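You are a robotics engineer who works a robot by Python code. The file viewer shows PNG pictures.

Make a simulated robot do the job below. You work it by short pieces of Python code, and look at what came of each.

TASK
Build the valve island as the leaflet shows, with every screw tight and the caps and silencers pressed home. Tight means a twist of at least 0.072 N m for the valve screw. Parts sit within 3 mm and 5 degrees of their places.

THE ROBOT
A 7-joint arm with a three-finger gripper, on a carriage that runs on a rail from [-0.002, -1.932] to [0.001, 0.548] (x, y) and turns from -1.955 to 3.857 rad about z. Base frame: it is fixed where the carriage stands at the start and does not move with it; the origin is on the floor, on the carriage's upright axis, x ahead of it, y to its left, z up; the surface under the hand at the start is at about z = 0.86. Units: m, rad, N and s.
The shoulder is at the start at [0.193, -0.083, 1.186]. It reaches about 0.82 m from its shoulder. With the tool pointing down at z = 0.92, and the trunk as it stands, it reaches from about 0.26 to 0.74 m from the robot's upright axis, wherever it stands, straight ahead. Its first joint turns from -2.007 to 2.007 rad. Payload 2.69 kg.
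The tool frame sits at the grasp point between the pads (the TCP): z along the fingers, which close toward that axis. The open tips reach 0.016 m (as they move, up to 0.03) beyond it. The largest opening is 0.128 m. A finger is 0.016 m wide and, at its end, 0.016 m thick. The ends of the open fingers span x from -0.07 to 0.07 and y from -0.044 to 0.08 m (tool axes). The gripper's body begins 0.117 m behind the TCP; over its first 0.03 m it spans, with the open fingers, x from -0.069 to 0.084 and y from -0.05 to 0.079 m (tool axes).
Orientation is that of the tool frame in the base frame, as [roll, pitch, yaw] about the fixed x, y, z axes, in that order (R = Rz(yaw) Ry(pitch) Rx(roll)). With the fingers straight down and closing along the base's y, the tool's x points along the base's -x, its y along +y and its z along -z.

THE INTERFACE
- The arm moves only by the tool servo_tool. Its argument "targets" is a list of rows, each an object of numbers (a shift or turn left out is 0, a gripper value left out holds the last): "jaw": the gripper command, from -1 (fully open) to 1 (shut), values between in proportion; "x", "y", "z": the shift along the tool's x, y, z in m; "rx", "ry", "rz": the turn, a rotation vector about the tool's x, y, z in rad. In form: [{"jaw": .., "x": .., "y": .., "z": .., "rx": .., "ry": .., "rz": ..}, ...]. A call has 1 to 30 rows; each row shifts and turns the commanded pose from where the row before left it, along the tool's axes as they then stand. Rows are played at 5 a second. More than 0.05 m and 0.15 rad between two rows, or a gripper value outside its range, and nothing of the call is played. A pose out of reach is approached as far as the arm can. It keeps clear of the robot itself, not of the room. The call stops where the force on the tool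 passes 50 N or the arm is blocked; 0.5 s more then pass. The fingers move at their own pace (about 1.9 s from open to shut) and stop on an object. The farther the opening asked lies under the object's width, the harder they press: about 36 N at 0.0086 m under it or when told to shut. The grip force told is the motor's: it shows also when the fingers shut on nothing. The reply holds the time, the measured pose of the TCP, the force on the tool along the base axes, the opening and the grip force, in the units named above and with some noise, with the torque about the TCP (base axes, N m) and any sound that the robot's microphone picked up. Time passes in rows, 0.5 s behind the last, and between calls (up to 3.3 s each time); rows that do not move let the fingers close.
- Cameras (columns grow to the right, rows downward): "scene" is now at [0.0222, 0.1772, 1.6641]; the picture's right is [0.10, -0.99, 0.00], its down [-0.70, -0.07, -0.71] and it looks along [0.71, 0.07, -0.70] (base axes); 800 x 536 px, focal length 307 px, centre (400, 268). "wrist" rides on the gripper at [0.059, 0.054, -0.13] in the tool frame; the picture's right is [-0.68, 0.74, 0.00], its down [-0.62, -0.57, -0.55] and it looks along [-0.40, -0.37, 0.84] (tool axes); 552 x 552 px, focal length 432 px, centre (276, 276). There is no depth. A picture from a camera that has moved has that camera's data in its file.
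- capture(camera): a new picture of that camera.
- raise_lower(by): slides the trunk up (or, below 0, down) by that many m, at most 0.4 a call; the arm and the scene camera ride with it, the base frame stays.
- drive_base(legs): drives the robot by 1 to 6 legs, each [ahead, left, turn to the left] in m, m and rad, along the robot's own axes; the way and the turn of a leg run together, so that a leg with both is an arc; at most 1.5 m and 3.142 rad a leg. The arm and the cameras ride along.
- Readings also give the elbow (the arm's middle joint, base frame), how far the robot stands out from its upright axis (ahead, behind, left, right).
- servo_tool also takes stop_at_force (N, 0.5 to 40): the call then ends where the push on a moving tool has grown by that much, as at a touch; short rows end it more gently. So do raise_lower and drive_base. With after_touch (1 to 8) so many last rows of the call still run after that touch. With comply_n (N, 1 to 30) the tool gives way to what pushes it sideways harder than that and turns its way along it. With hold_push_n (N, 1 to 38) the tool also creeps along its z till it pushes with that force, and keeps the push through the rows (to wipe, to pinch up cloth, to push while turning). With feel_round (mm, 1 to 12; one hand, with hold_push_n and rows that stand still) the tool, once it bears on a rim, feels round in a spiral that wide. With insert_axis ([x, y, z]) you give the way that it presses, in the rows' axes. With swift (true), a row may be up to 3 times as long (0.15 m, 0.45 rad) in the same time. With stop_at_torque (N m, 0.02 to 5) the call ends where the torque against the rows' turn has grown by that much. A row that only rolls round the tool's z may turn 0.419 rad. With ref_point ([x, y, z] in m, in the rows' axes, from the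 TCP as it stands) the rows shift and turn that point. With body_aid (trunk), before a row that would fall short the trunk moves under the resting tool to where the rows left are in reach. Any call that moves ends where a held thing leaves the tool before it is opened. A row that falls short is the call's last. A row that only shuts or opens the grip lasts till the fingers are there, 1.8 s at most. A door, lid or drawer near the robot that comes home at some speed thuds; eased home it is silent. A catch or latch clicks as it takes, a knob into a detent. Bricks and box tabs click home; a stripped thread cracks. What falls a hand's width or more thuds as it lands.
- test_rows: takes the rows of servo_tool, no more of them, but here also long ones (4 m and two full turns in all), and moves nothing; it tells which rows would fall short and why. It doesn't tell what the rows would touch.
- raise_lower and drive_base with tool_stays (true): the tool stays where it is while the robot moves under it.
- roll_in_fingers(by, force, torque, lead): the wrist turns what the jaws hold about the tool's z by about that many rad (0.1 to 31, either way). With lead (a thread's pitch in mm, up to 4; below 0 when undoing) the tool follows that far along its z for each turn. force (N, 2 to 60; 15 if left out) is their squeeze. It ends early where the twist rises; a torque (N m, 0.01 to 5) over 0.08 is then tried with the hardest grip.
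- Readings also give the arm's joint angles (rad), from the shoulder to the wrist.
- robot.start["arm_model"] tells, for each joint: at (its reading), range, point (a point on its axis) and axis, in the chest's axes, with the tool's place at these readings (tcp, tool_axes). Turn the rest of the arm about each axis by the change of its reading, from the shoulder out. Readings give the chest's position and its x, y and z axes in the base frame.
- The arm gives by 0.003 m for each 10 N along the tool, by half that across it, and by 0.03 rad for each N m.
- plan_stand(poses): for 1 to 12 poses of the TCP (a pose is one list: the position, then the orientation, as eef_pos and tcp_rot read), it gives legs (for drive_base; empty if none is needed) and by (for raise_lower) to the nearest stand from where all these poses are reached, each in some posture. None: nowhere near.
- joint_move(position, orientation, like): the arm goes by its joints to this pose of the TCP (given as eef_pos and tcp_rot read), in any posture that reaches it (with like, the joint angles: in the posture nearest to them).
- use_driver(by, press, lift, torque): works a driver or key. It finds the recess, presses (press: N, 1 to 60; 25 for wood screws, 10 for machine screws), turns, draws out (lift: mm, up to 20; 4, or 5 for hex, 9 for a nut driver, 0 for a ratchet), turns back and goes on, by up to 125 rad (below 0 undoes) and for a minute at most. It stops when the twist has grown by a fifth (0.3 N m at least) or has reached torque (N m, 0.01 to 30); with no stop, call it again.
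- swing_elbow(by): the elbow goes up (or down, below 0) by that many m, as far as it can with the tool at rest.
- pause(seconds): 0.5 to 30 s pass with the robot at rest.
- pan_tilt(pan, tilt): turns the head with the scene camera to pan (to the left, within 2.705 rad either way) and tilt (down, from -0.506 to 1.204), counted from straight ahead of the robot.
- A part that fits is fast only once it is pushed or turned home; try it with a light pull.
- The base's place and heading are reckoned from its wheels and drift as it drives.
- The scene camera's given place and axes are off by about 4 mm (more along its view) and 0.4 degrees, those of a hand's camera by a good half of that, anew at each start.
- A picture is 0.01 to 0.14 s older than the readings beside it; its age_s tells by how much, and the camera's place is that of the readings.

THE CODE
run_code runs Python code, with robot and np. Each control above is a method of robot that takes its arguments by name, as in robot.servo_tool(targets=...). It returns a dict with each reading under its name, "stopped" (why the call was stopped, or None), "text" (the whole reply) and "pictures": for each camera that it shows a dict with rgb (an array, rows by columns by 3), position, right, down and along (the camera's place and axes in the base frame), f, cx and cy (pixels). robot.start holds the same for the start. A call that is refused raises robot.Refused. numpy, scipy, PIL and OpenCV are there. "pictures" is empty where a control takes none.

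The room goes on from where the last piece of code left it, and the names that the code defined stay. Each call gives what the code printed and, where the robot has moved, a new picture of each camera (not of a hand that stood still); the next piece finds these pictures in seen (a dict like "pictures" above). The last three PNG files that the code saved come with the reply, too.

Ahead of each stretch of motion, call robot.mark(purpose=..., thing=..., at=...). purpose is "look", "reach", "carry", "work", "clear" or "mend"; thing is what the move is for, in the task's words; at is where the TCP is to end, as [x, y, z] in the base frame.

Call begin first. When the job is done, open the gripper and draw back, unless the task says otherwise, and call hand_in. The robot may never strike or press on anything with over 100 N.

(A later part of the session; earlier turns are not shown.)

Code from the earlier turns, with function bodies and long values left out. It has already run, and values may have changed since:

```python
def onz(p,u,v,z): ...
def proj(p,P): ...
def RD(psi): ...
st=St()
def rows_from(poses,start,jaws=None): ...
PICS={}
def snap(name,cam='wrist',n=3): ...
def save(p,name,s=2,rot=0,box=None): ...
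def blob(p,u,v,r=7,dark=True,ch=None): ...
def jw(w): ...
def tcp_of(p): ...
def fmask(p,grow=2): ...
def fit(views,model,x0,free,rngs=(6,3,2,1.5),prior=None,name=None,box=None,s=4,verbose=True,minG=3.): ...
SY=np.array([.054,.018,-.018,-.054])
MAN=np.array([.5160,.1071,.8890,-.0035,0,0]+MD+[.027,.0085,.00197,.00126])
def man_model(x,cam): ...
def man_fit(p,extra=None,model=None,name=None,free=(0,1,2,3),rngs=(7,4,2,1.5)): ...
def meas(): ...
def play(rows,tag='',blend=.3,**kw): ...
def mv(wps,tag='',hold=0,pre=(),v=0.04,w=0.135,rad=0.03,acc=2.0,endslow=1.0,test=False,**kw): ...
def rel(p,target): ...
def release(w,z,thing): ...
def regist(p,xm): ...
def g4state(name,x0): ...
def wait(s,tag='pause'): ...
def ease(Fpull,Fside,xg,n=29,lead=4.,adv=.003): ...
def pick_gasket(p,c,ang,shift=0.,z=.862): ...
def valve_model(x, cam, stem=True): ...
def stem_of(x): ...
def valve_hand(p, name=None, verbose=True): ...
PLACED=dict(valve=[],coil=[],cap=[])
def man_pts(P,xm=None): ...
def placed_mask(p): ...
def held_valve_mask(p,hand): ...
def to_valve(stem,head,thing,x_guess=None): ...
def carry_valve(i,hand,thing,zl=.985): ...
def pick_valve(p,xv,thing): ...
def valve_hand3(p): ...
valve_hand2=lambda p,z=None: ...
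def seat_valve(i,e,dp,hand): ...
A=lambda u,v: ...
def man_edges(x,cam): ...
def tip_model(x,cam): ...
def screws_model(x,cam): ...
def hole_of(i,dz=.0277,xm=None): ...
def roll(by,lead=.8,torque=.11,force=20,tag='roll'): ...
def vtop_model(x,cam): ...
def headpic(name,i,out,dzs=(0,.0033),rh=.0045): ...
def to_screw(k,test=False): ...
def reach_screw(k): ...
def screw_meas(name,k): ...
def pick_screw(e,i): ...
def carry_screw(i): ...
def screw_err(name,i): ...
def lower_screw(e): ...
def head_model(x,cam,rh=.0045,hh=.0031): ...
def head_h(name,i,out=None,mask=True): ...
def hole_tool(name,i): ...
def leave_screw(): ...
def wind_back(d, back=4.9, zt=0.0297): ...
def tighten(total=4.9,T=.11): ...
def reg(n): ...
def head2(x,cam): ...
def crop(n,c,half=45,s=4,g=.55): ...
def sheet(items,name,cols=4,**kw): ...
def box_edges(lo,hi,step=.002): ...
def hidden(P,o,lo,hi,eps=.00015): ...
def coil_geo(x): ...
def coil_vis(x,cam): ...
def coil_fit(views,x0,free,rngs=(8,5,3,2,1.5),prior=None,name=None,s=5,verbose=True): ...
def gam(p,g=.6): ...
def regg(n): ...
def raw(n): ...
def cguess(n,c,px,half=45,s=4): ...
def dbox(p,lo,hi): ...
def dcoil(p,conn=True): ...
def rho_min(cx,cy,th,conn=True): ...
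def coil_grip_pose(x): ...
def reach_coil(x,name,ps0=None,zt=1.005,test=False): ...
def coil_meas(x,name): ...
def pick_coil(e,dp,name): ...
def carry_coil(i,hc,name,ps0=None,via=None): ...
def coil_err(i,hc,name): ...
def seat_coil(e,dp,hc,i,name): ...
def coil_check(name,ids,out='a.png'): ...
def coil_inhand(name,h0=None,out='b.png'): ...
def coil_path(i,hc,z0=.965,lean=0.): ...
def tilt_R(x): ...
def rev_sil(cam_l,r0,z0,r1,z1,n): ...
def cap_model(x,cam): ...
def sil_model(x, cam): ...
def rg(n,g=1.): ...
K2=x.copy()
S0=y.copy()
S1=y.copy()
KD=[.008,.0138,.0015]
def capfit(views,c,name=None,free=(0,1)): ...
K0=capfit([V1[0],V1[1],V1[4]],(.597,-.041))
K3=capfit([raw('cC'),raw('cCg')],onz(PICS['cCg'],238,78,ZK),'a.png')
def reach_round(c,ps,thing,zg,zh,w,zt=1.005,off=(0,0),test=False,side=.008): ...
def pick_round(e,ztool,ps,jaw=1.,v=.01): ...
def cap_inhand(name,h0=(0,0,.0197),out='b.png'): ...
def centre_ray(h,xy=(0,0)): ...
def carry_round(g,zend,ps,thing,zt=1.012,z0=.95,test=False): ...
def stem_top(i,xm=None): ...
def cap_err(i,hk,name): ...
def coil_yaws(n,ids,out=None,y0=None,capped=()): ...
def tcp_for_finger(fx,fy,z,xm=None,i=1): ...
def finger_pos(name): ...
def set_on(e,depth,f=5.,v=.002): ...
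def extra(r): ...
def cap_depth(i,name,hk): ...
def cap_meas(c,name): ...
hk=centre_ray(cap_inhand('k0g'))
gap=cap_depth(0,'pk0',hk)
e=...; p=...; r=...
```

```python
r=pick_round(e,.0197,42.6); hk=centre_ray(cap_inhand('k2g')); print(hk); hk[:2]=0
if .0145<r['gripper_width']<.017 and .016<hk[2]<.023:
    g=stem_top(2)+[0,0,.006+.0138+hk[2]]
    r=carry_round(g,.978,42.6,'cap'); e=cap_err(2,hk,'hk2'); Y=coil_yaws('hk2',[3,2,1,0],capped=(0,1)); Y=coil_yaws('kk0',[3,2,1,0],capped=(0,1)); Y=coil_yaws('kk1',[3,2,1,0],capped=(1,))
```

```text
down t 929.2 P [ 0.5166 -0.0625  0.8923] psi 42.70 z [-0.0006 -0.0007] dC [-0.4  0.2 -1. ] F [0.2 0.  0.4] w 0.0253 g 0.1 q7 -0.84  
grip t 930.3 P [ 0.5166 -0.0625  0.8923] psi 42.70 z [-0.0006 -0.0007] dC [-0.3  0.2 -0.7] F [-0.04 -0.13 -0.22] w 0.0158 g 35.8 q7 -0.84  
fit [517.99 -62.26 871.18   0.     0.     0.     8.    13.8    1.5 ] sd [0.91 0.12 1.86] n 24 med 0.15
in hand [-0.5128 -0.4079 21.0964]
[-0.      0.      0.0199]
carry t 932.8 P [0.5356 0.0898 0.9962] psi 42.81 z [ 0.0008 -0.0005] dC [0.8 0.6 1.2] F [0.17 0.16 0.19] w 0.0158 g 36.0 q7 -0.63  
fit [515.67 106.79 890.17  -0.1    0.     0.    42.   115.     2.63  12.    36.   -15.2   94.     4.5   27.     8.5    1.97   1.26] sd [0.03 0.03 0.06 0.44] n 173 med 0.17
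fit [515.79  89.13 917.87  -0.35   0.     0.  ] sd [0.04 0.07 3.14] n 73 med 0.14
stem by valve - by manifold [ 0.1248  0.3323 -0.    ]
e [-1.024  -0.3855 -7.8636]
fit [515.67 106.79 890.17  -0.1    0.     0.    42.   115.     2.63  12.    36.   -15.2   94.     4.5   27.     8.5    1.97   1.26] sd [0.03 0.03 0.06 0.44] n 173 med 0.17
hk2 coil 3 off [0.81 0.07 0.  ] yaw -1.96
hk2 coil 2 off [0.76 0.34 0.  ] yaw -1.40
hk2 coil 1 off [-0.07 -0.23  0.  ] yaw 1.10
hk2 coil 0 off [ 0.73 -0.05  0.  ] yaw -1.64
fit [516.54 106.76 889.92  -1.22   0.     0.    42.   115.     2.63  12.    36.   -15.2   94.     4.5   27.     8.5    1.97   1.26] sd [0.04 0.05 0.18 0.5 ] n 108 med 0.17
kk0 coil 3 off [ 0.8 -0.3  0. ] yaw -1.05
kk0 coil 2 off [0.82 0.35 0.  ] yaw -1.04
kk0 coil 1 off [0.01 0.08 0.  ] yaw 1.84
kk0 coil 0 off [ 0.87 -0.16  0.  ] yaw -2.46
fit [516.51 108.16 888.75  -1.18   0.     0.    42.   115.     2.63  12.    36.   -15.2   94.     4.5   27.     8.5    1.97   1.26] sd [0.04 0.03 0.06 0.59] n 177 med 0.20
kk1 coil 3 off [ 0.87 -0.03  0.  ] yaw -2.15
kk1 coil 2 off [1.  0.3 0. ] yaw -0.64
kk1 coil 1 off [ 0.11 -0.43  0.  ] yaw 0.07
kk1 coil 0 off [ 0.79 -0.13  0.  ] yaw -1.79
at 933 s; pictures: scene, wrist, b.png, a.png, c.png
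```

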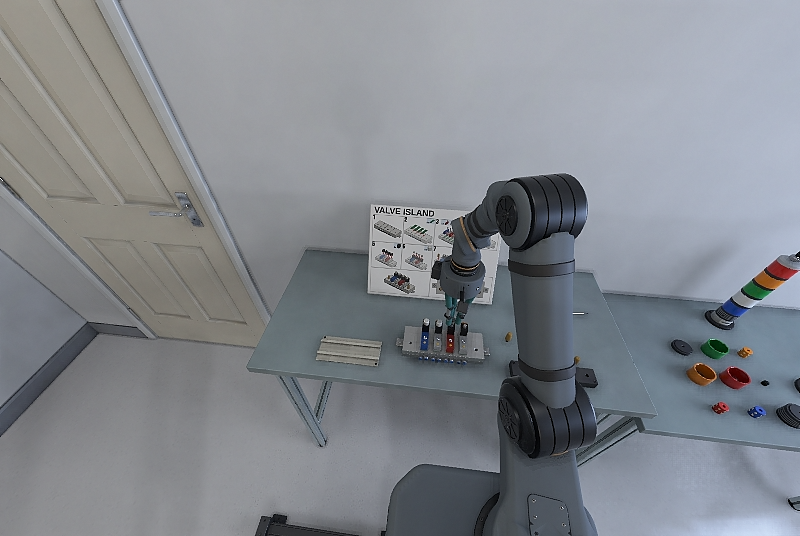

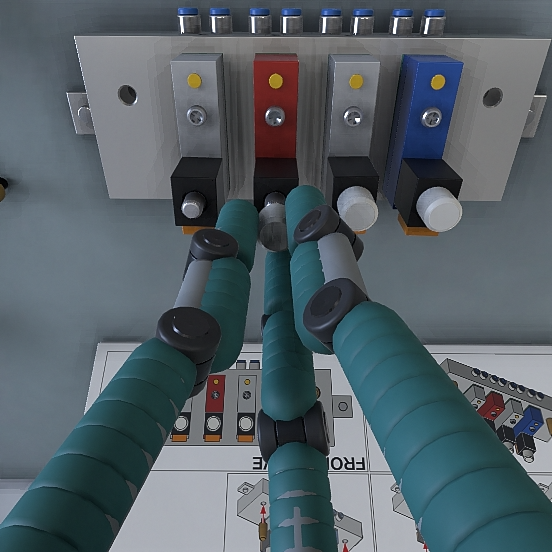

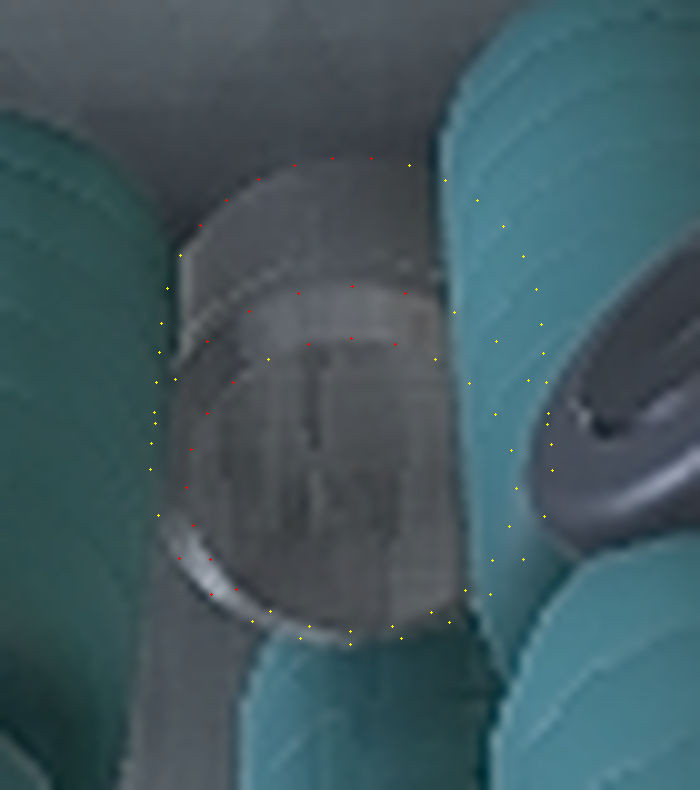

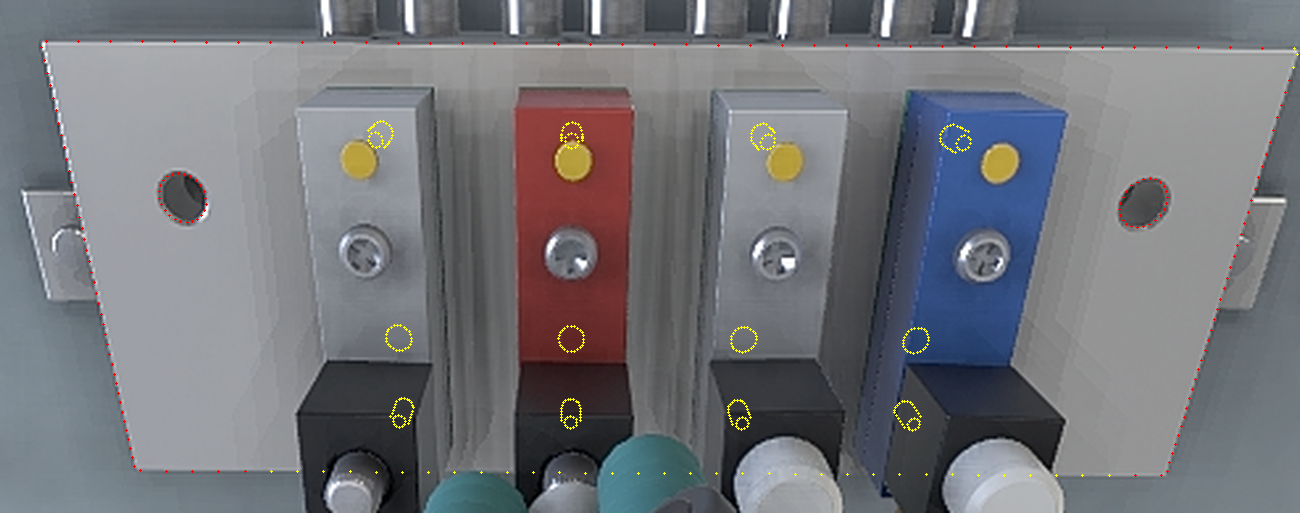

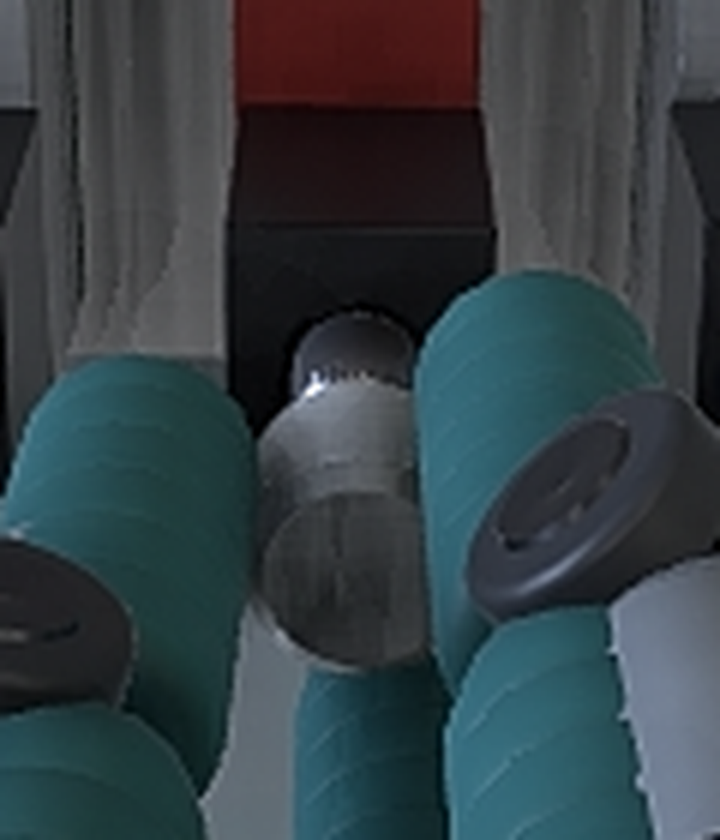

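```python
r=set_on(e,-e[2]+.0097+.005,f=12.); print(extra(r)); gap=cap_depth(2,'pk2',hk)
if 'snap' in r['text'] and gap<.0012:
    release(.020,1.004,'cap'); PLACED['cap'].append(2)
    p=snap('kk2',n=4); save(p,'a.png',4,box=(150,130,480,280))
    r=reach_round(K3,31,'cap',.8925,.921,.026,zt=1.008,off=(.0093,0))
    e=cap_meas(K3,'k3')
```

```text
set on t 936.0 P [0.5348 0.0893 0.9798] psi 42.75 z [ 0.0014 -0.0018] dC [ 0.5  0.1 -0. ] F [-0.1  0.6  4.3] w 0.0158 g 36.2 q7 -0.609 STOP: stopped in row 13: the force on the tool changed by as much as was asked; the commanded pose now lies on the row's line, as far along as the tool got ['heard: snap']
['heard: snap', "stopped in row 13: the force on the tool changed by as much as was asked; the commanded pose now lies on the row's line, as far along as the tool got"]
fit [515.7  107.34 890.39  -1.08   0.     0.    42.   115.     2.63  12.    36.   -15.2   94.     4.5   27.     8.5    1.97   1.26] sd [0.04 0.03 0.06 0.43] n 159 med 0.17
fit [535.44  89.25 959.1    0.     0.     0.     8.    13.8    1.5 ] sd [0.77 0.12 1.59] n 25 med 0.18
in hand [-0.4109 -0.3231 20.8768]
cap z in hand 19.9 rim - stem top [ 0.2485 -0.0874 -9.3132]  rim over coil 0.4
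release t 937.7 P [0.5329 0.0887 1.0034] psi 42.81 z [-0.0007 -0.0007] dC [-1.  -0.3 -0.4] F [ 1.1 -0.5  0.5] w 0.0195 g 0.1 q7 -0.637  
hover t 940.3 P [ 0.5051 -0.1655  0.9179] psi 31.14 z [-0.0027  0.0001] dC [ 0.6  0.3 -2.1] F [-0.12 -0.1  -0.13] w 0.0258 g 0.1 q7 -0.929  
fit [ 493.49 -164.91  873.4     0.      0.      0.      8.     13.8     1.5 ] sd [0.06 0.05] n 59 med 0.22
cap-tcp [-11.6178   0.7194 -44.6796]
at 940 s; pictures: scene, wrist, a.png, b.png
```

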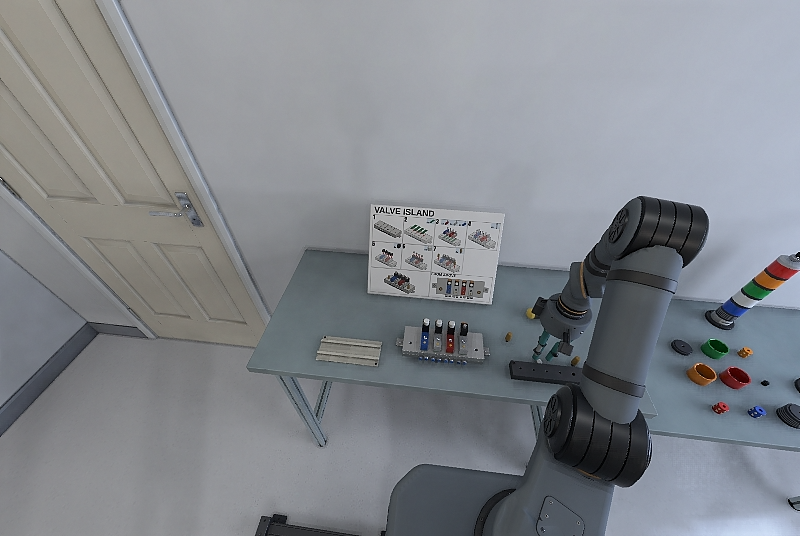

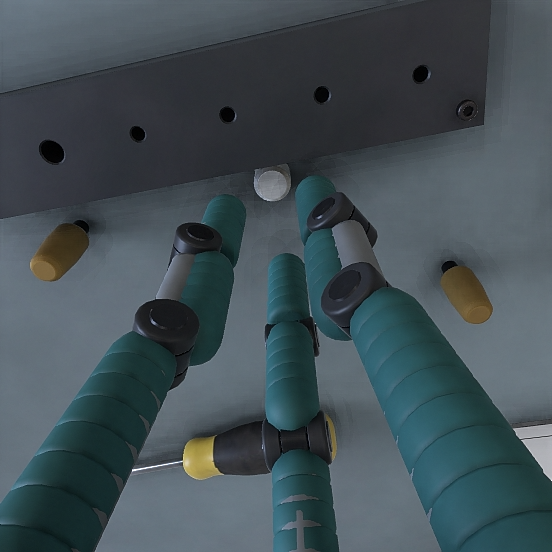

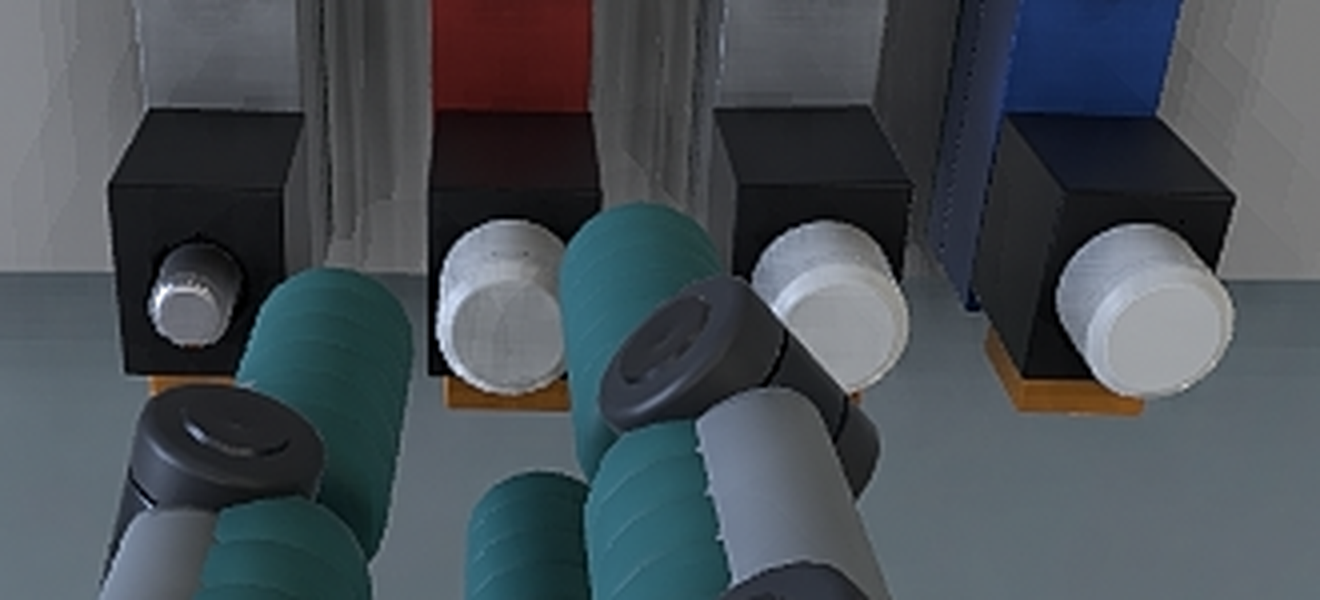

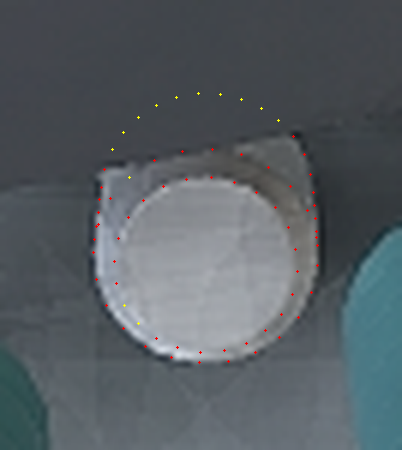

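```python
def block_reg(name,uvs,ks):
    p=PICS[name]; B=[blob(p,u,v,r=13) for u,v in uvs]; z=.8831
    for it in range(4):
        P=np.array([onz(p,b[0],b[1],z) for b in B]); s=np.polyfit(ks,P[:,1],1)[0]; z=p['position'][2]-(p['position'][2]-z)*.035/abs(s)
    print('block top z',z,'holes',P[:,:2].round(4).tolist()); return z
p=PICS['k3']; zb=block_reg('k3',[(421,73),(321,94),(227,115),(138,134)],[0,1,2,3])
t,R=tcp_of(p)
E=[]
for u in(60,120,180,240,330,400,450):
    v0=216-(u)*(216-124)/485; col=p['rgb'][int(v0)-6:int(v0)+7,u-1:u+2].astype(float).mean((1,2)); k=np.argmax(np.diff(col)); E.append(onz(p,u+.5,int(v0)-6+k+1,zb))
E=np.array(E); print(E[:,:2].round(4).tolist())
x=fit([(p,p,fmask(p))],cap_model,[.4935,-.165,zb-.0235+.0138,0,0,0,*KD],(0,1),rngs=(5,3,2,1.5)); print('cap-tcp',(x[:3]-t)*1000,'edge at cap',np.polyval(np.polyfit(E[:,1],E[:,0],1),x[1]),np.degrees(np.polyfit(E[:,1],E[:,0],1)[0]), R[:2,2]); xk=x.copy()
```

```text
block top z 0.8825678571344195 holes [[0.4602, -0.1048], [0.46, -0.1398], [0.4599, -0.1749], [0.4599, -0.2098]]
[[0.4821, -0.2524], [0.4821, -0.2258], [0.4821, -0.2002], [0.482, -0.1753], [0.4824, -0.1395], [0.4823, -0.1127], [0.4823, -0.0941]]
fit [ 493.68 -164.95  872.87    0.      0.      0.      8.     13.8     1.5 ] sd [0.05 0.05] n 59 med 0.17
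cap-tcp [-11.4276   0.6785 -45.2117] edge at cap 0.48220294736957153 0.09838728370673817 [-0.0028 -0.    ]
at 940 s; pictures: none, as the robot has not moved
```

```python
e=xk[:3]-t; pm,Rm=meas(); tgt=st.C[0]+e+[.009,0,.0197]+.5*(pm-st.C[0])
a=tgt.copy(); a[2]=st.C[0][2]-.002
r=mv([(a,RD(30)),(tgt,RD(30))],v=.005,rad=.002,hold=1,tag='down',stop_at_force=3.)
p=snap('k3b',n=4); zb=block_reg('k3b',[tuple(proj(p,[x_,y_,.8826])) for x_,y_ in[(.4602,-.1048),(.46,-.1398),(.4599,-.1749),(.4599,-.2098)]],[0,1,2,3]); t,R=tcp_of(p)
x=fit([(p,p,fmask(p))],cap_model,[.4937,-.165,zb-.0235+.0138,0,0,0,*KD],(0,1),rngs=(5,3,2,1.5),name='b.png',s=8); print('cap-tcp',(x[:3]-t)*1000); xk=x.copy()
```

```text
down t 942.3 P [ 0.502  -0.1649  0.8919] psi 30.11 z [-0.0016 -0.0018] dC [-0.2  0.  -1.1] F [-0.4 -0.3 -0.8] w 0.0258 g 0.1 q7 -0.885  
block top z 0.8829405337806382 holes [[0.4599, -0.1055], [0.4597, -0.1405], [0.4596, -0.1756], [0.4595, -0.2105]]
fit [ 493.32 -165.68  873.24    0.      0.      0.      8.     13.8     1.5 ] sd [0.05 0.04] n 48 med 0.15
cap-tcp [ -9.245   -0.8429 -19.1758]
at 942 s; pictures: scene, wrist, b.png
```

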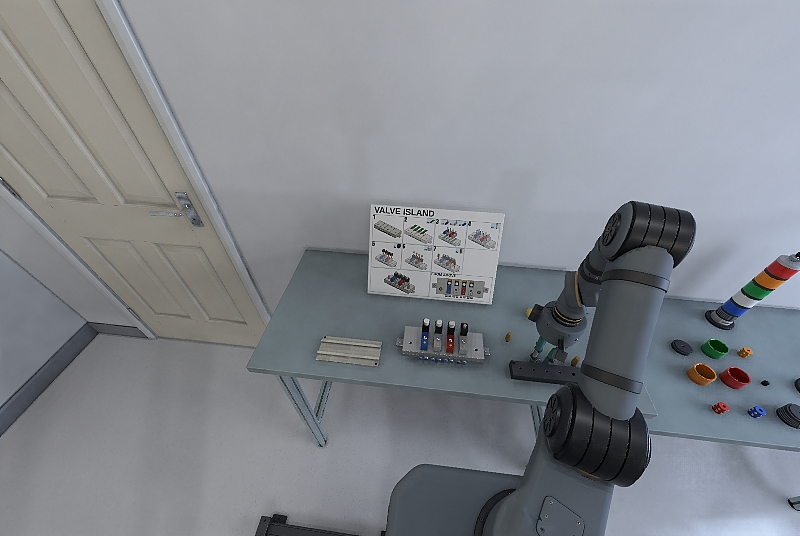

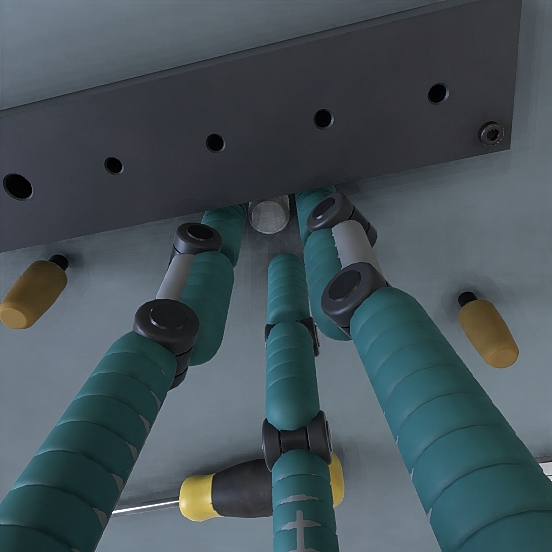

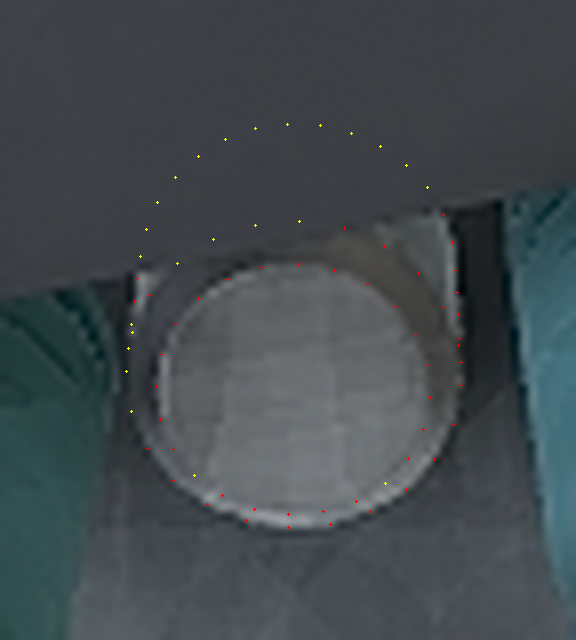

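```python
rows=rows_from([(st.C[0]+[-.0014,-.0006,0],st.C[1])],st.C)+[dict(x=0.),dict(jaw=jw(.010)),dict(x=0.)]
r=play(rows,'grip')
p=snap('k3g',n=4); t,R=tcp_of(p)
x=fit([(p,p,fmask(p,1))],cap_model,[t[0]-.0075,t[1],t[2]-.0192,0,0,0,*KD],(0,1),rngs=(5,3,2,1.5),name='b.png',s=8); print('cap-tcp',(x[:3]-t)*1000); hk=R.T@(x[:3]-t); print(hk)
```

```text
grip t 943.7 P [ 0.5    -0.1656  0.8927] psi 30.13 z [ 0.0003 -0.0004] dC [-0.6 -0.  -0.2] F [0.49 0.34 0.01] w 0.0196 g 29.7 q7 -0.885  
fit [ 494.78 -165.68  873.74    0.      0.      0.      8.     13.8     1.5 ] sd [0.06 0.07] n 29 med 0.16
cap-tcp [ -5.7523   0.0722 -19.2   ]
[0.0049 0.003  0.0192]
at 944 s; pictures: scene, wrist, b.png
```

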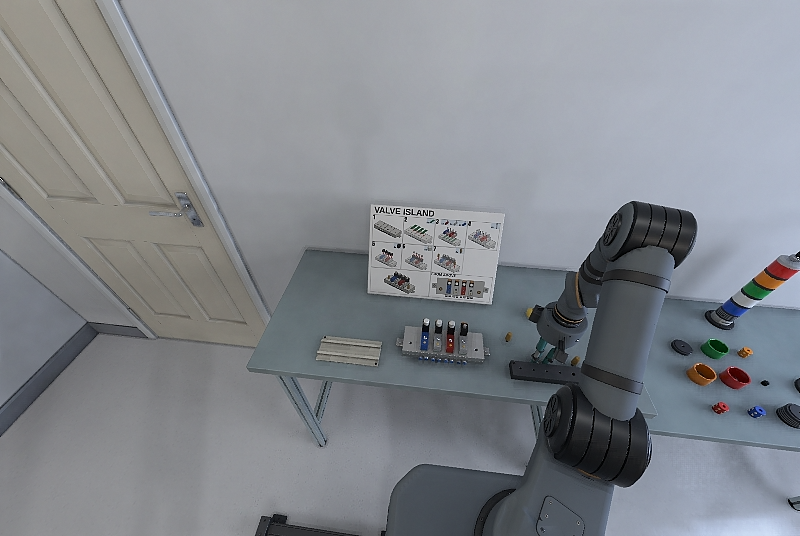

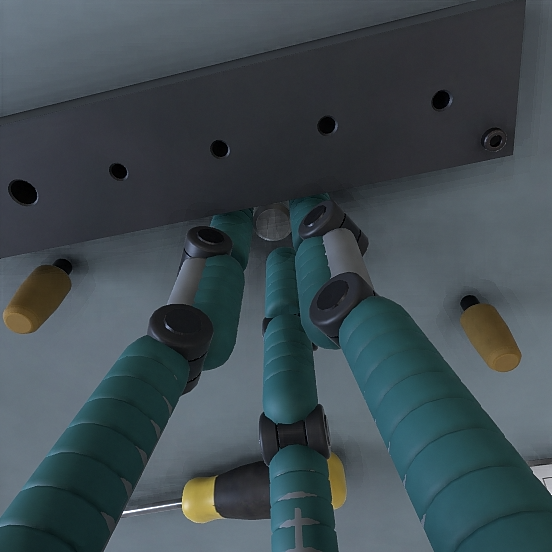

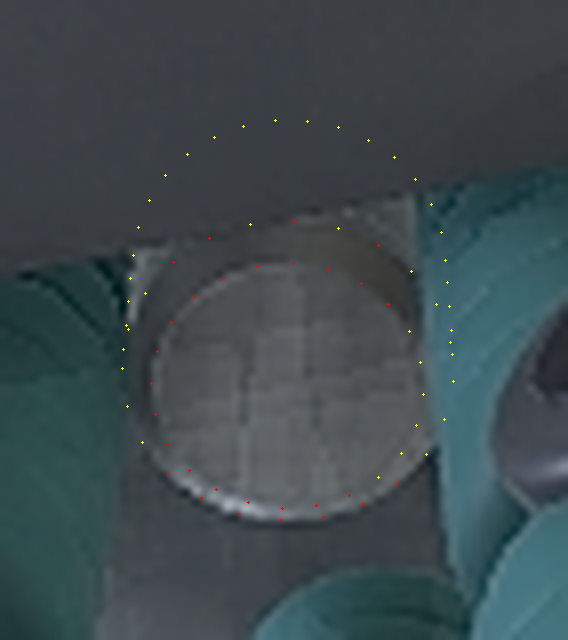

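```python
R=RD(42.6); g=stem_top(3)+[0,0,.007]-R@(hk+[0,0,.0138])
r=carry_round(g,.978,42.6,'cap',z0=.955)
def cap_tilt(name,h0,free=(0,1,4,5)):
    p=snap(name,n=6); t,R=tcp_of(p)
    x=fit([(p,p,fmask(p,0) if False else fmask(p,1))],cap_model,[*(t+R@np.array(h0)),0,0,0,*KD],free,rngs=(6,4,3,2,1.5),name='b.png',s=10,prior={4:.05,5:.05})
    h=R.T@(x[:3]-t); print('in hand',h*1000,'tilt deg',np.degrees(x[4:6])); return h
h2=cap_tilt('k3h',hk,(0,1)); h3=cap_tilt('k3h',h2); e=cap_err(3,h2,'hk3b')
```

```text
carry t 946.6 P [0.5398 0.0551 0.9948] psi 42.52 z [-0.0005  0.0057] dC [-0.1  0.7  0. ] F [-0.1   0.06 -0.26] w 0.0201 g 29.7 q7 -0.717  
fit [534.86  53.77 976.18   0.     0.     0.     8.    13.8    1.5 ] sd [0.05 0.06] n 44 med 0.17
in hand [ 4.9135  3.0452 19.1981] tilt deg [0. 0.]
fit [534.87  53.76 976.18   0.     2.64   0.97   8.    13.8    1.5 ] sd [ 0.06  0.08 10.37  7.82] n 44 med 0.17
in hand [ 4.9178  3.0334 19.1981] tilt deg [0.1512 0.0553]
fit [516.19 106.9  889.47  -0.46   0.     0.    42.   115.     2.63  12.    36.   -15.2   94.     4.5   27.     8.5    1.97   1.26] sd [0.04 0.1  0.38 0.49] n 104 med 0.11
fit [516.49  53.17 917.17  -1.92   0.     0.  ] sd [0.04 0.07 3.11] n 73 med 0.17
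stem by valve - by manifold [ 0.3237  0.2473 -0.    ]
e [ 0.5264 -0.7712 -7.71  ]
at 947 s; pictures: scene, wrist, b.png, a.png, c.png
```

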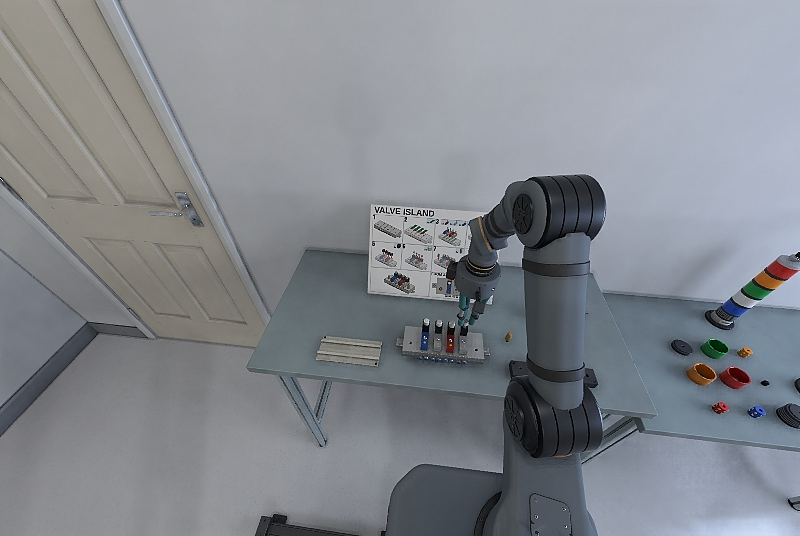

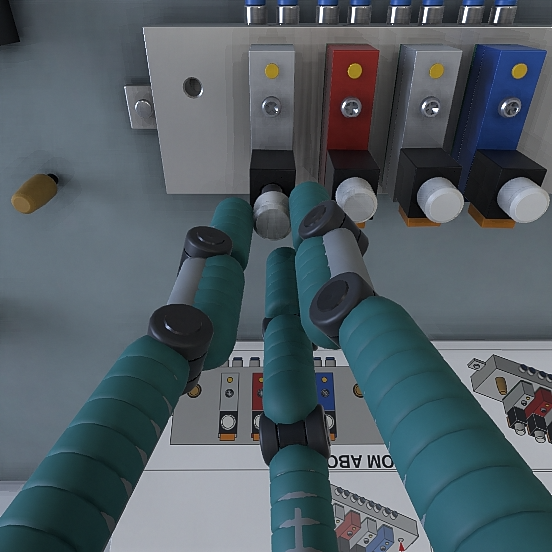

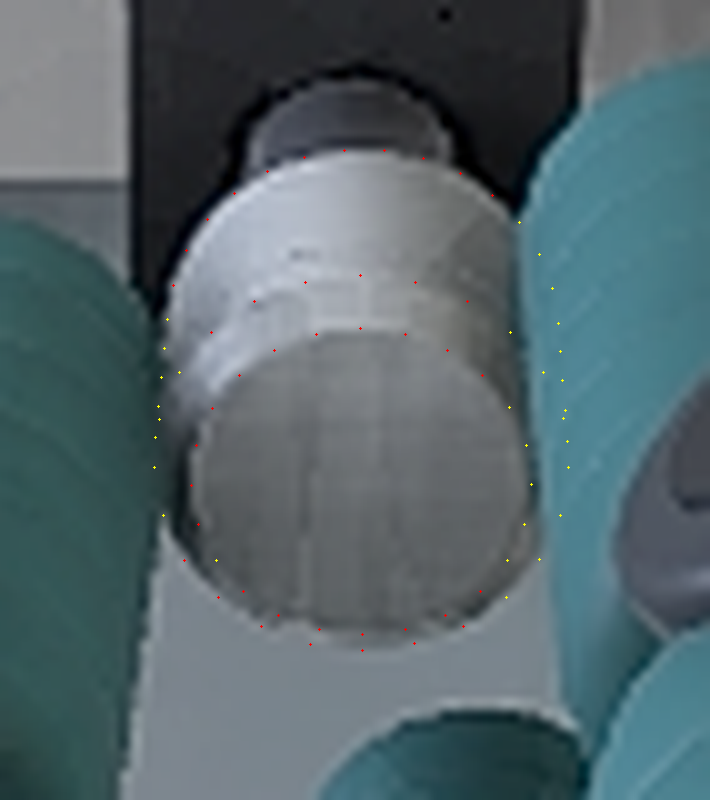

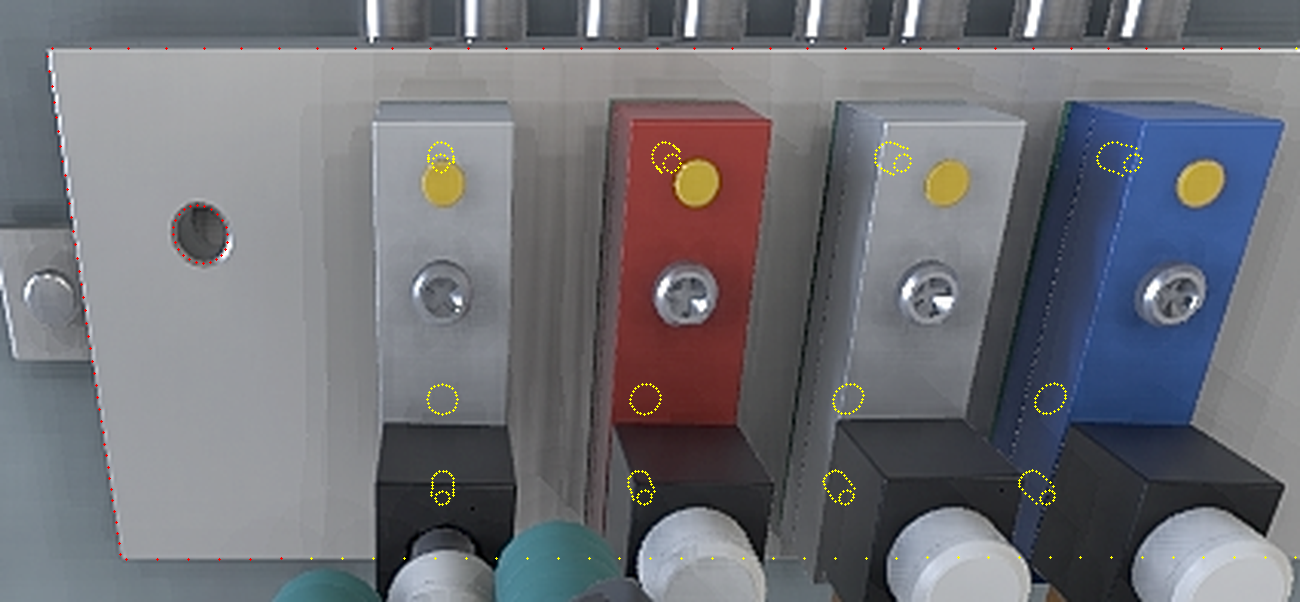

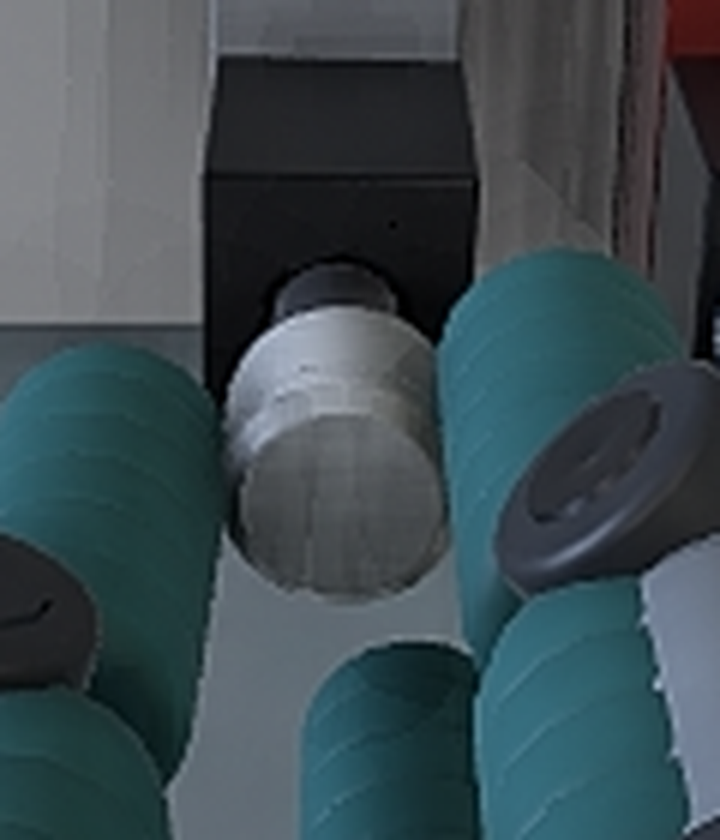

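```python
r=set_on(e,-e[2]+.0097+.005,f=12.); print(extra(r)); gap=cap_depth(3,'pk3',h2)
if 'snap' in r['text'] and gap<.0012:
    release(.0245,1.004,'cap'); PLACED['cap'].append(3)
    p=snap('kk3',n=6); save(p,'a.png',4,box=(220,110,552,260))
    Y=coil_yaws('kk3',[3,2,1,0],capped=(0,1,2,3)); xm=man_fit(p,placed_mask(p)); P=regist(p,xm)
    for i in range(4):
        c=man_pts([[.019,SY[i],.0697]])[0]; x=fit([(p,P,fmask(p))],cap_model,[*c,0,0,0,*KD],(0,1),rngs=(4,3,2,1.5),verbose=False); print('cap',i,(x[:3]-c)*1000)
```

```text
set on t 949.8 P [0.5396 0.0543 0.9783] psi 42.48 z [-0.0022  0.0056] dC [-0.6  0.2 -0. ] F [-2.2  0.4  1. ] w 0.0201 g 29.7 q7 -0.702 STOP: stopped in row 13: the force on the tool changed by as much as was asked; the commanded pose now lies on the row's line, as far along as the tool got ['heard: snap']
['heard: snap', "stopped in row 13: the force on the tool changed by as much as was asked; the commanded pose now lies on the row's line, as far along as the tool got"]
fit [515.74 107.66 888.    -2.9    0.     0.    42.   115.     2.63  12.    36.   -15.2   94.     4.5   27.     8.5    1.97   1.26] sd [0.06 0.16 0.61 0.77] n 102 med 0.20
fit [534.61  53.95 959.7    0.     0.     0.     8.    13.8    1.5 ] sd [0.3  0.06 0.66] n 44 med 0.14
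in hand [ 4.9647  3.0677 19.0846]
cap z in hand 19.2 rim - stem top [ 0.0394  0.4162 -7.408 ]  rim over coil 2.3
at 950 s; pictures: scene, wrist, b.png
```

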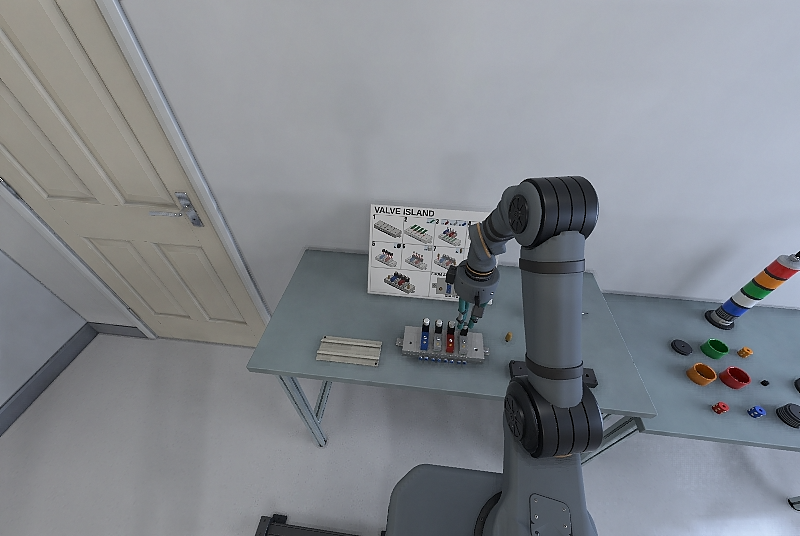

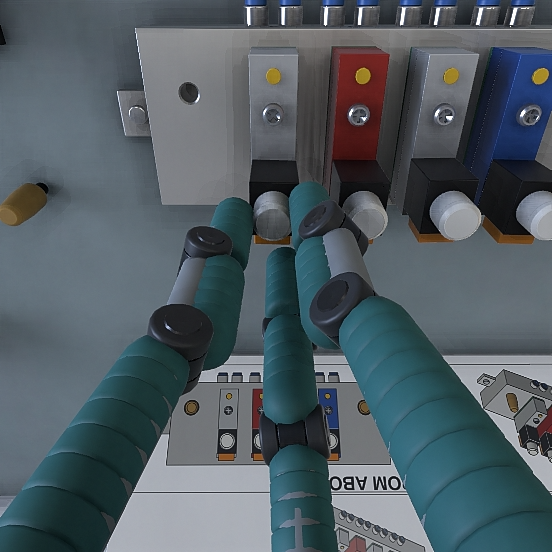

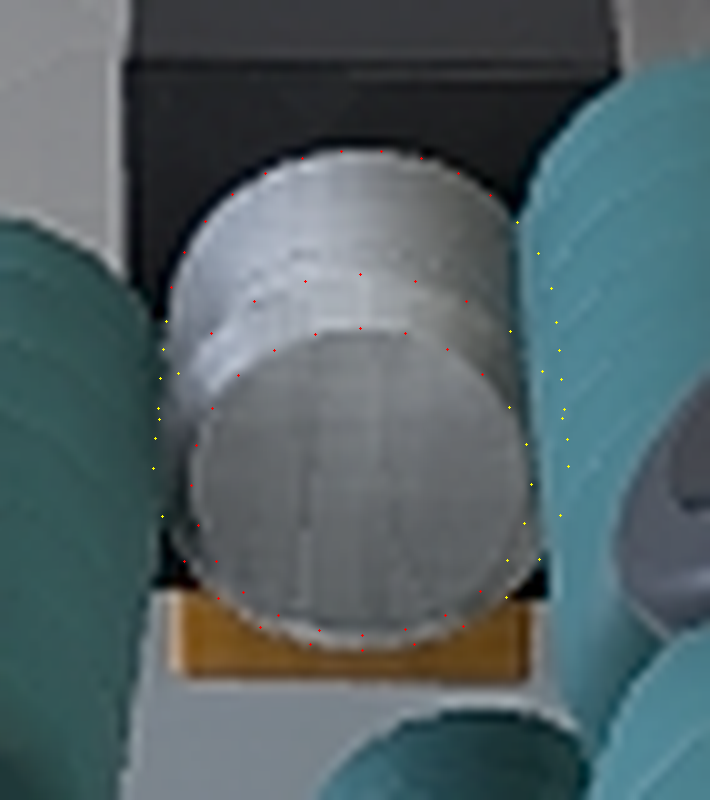

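```python
def rel_caps(name,ids=(0,1,2,3)):
    p=PICS[name]; xm=man_fit(p,placed_mask(p)); uv=[];ks=[]
    for i in range(4):
        u=proj(p,man_pts([[-.027,SY[i],.0287]],xm)[0])
        if 12<u[0]<540: b=blob(p,u[0],u[1],r=11,dark=False,ch=[0,1,-1]); uv.append(b); ks.append(i)
    z=xm[2]+.0287
    for it in range(4):
        P=np.array([onz(p,b[0],b[1],z) for b in uv]); s=np.polyfit(ks,P[:,1],1)[0]; z=p['position'][2]-(p['position'][2]-z)*.036/abs(s)
    print('manifold z by buttons',z-.0287)
    m=fmask(p)|placed_mask(p); xm=fit([(p,p,m)],man_model,[MAN[0],MAN[1],z-.0287,*MAN[3:]],(0,1,3),rngs=(7,4,2,1.5),verbose=False)[:6]
    for i in ids:
        c=man_pts([[.019,SY[i],.0697]],xm)[0]; x=fit([(p,p,fmask(p,1))],cap_model,[*c,0,0,0,*KD],(0,1),rngs=(4,3,2,1.5),verbose=False); print('cap',i,np.round((x[:3]-c)*1000,2))
rel_caps('pk3'); rel_caps('kk2',(0,1,2))
```

```text
fit [515.74 107.66 888.    -2.9    0.     0.    42.   115.     2.63  12.    36.   -15.2   94.     4.5   27.     8.5    1.97   1.26] sd [0.06 0.16 0.61 0.77] n 102 med 0.20
manifold z by buttons 0.890036017729963
cap 0 [ 0.09 -0.14  0.  ]
cap 1 [0.08 0.1  0.  ]
cap 2 [0.1  0.07 0.  ]
cap 3 [ 0.23 -0.18  0.  ]
fit [514.8  105.97 889.43  -1.07   0.     0.    42.   115.     2.63  12.    36.   -15.2   94.     4.5   27.     8.5    1.97   1.26] sd [0.04 0.03 0.06 0.49] n 177 med 0.19
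manifold z by buttons 0.8899284569192943
cap 0 [ 0.36 -0.11  0.  ]
cap 1 [0.29 0.16 0.  ]
cap 2 [0.33 0.16 0.  ]
at 950 s; pictures: none, as the robot has not moved
```

```python
release(.0245,1.004,'cap'); PLACED['cap'].append(3)
p=snap('kk3',n=6); save(p,'a.png',4,box=(220,110,552,260)); rel_caps('kk3')
SD=list(S1[6:]); SD[0]=.0036; SD[1]=.012
def sil_meas(c,name,z=.8596,out='b.png'):
    p=snap(name,n=4); t,R=tcp_of(p)
    x=fit([(p,p,fmask(p,1))],sil_model,[c[0],c[1],z,0,0,0,*SD],(0,1),rngs=(8,5,3,2,1.5),name=out,s=8); print('foot-tcp',(x[:3]-t)*1000); return x[:3]-t
r=reach_round(S0,42.6,'silencer',.9034,.940,.026,zt=1.004,side=.004)
e=sil_meas(S0,'s0a')
```

```text
release t 951.0 P [0.5397 0.0529 1.0038] psi 42.52 z [-0.0024  0.0062] dC [-0.4 -0.8 -0.1] F [-0.2  0.7  0.4] w 0.0248 g 0.1 q7 -0.733  
fit [514.72 108.06 889.32  -1.05   0.     0.    42.   115.     2.63  12.    36.   -15.2   94.     4.5   27.     8.5    1.97   1.26] sd [0.04 0.09 0.36 0.62] n 111 med 0.18
manifold z by buttons 0.8903483433392011
cap 0 [ 0.41 -0.22  0.  ]
cap 1 [0.36 0.02 0.  ]
cap 2 [ 0.35 -0.03  0.  ]
cap 3 [ 0.45 -0.15  0.  ]
hover t 952.9 P [ 0.5609 -0.0881  0.9397] psi 42.52 z [ 0.0027 -0.0002] dC [ 0.8 -0.3 -0.2] F [ 0.06 -0.11 -0.02] w 0.0261 g 0.0 q7 -0.986  
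fit [558.88 -87.25 859.6    0.     0.     0.     3.6   12.     7.83  24.82   6.59  38.34   4.84  40.98] sd [0.07 0.05] n 77 med 0.33
foot-tcp [ -1.4734   0.6291 -80.3096]
at 953 s; pictures: scene, wrist, a.png, b.png
```

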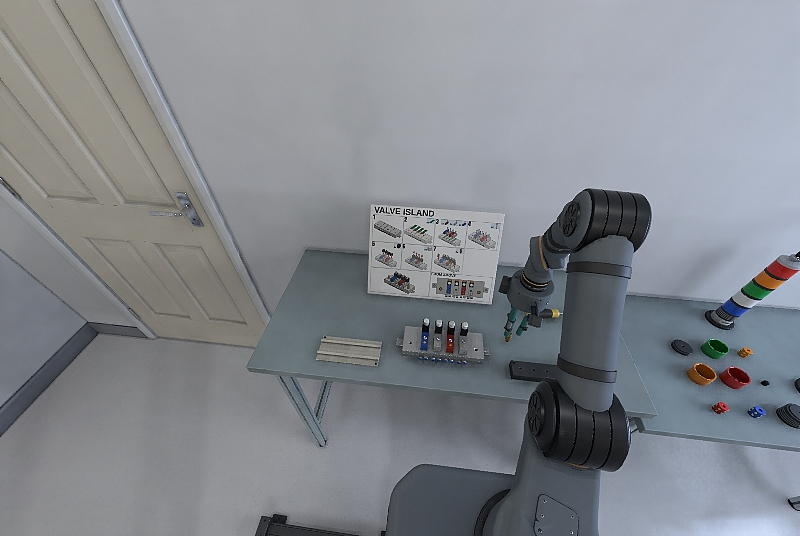

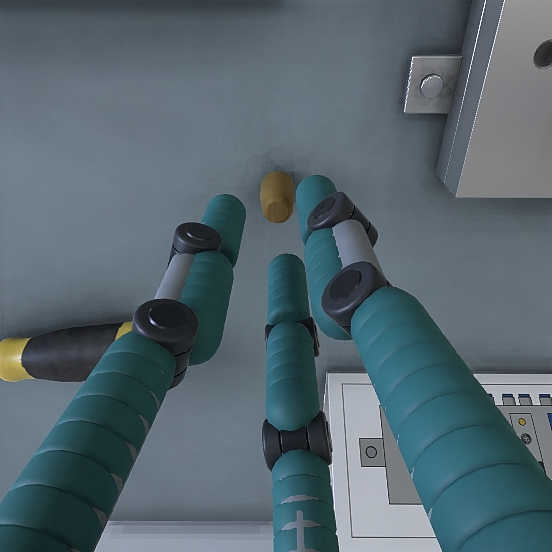

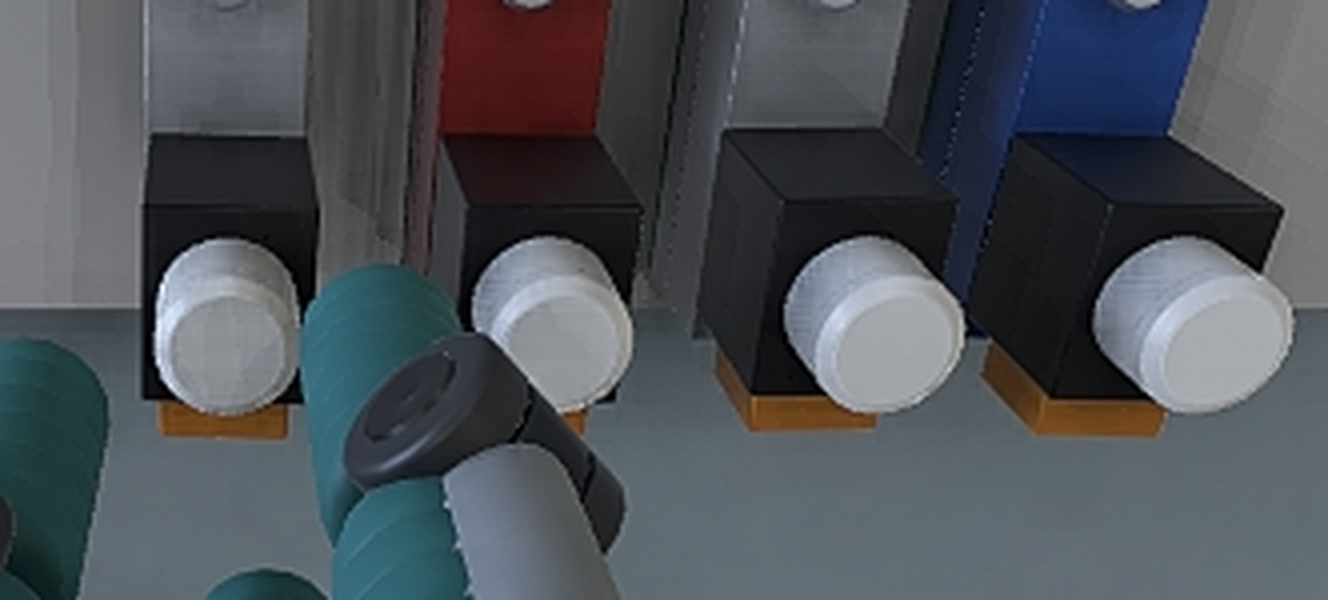

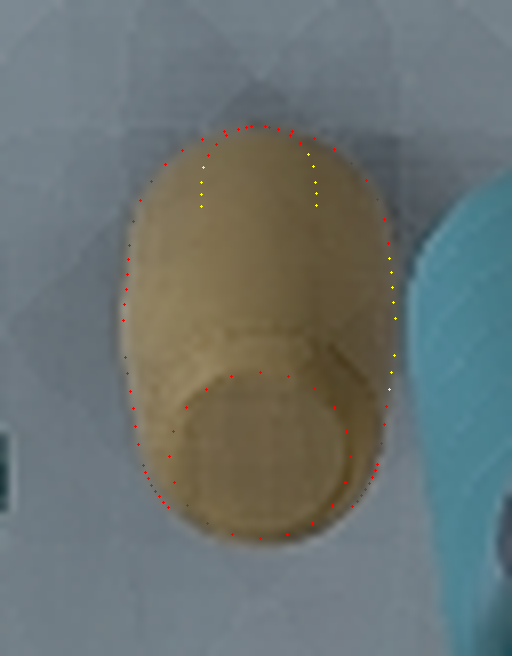

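```python
pm,Rm=meas(); tgt=st.C[0]+e+[0,0,.0438]+.5*(pm-st.C[0])*[1,1,0]; a=tgt.copy(); a[2]=st.C[0][2]-.006
r=mv([(a,RD(42.6)),(tgt,RD(42.6))],v=.01,rad=.004,hold=1,tag='down')
e2=sil_meas(S0,'s0b')
if np.hypot(*e2[:2])<.0013:
    r=play([dict(jaw=1.),dict(x=0.)],'grip'); e3=sil_meas(S0,'s0g',out='a.png')
```

```text
down t 954.8 P [ 0.5583 -0.0875  0.9027] psi 42.52 z [ 0.0041 -0.0004] dC [-0.5 -0.1 -0.5] F [-0.2  0.3  0.4] w 0.0261 g 0.1 q7 -0.953  
fit [558.84 -87.02 859.6    0.     0.     0.     3.6   12.     7.83  24.82   6.59  38.34   4.84  40.98] sd [0.07 0.04] n 54 med 0.25
foot-tcp [  0.9145   0.6101 -44.1414]
grip t 955.9 P [ 0.5582 -0.0875  0.9027] psi 42.52 z [ 0.004  -0.0005] dC [-0.4 -0.1 -0.4] F [0.26 0.13 0.23] w 0.0151 g 35.5 q7 -0.953  
fit [558.45 -87.77 859.6    0.     0.     0.     3.6   12.     7.83  24.82   6.59  38.34   4.84  40.98] sd [0.09 0.08] n 27 med 0.30
foot-tcp [  0.6442  -0.1515 -44.0302]
at 956 s; pictures: scene, wrist, b.png, a.png
```

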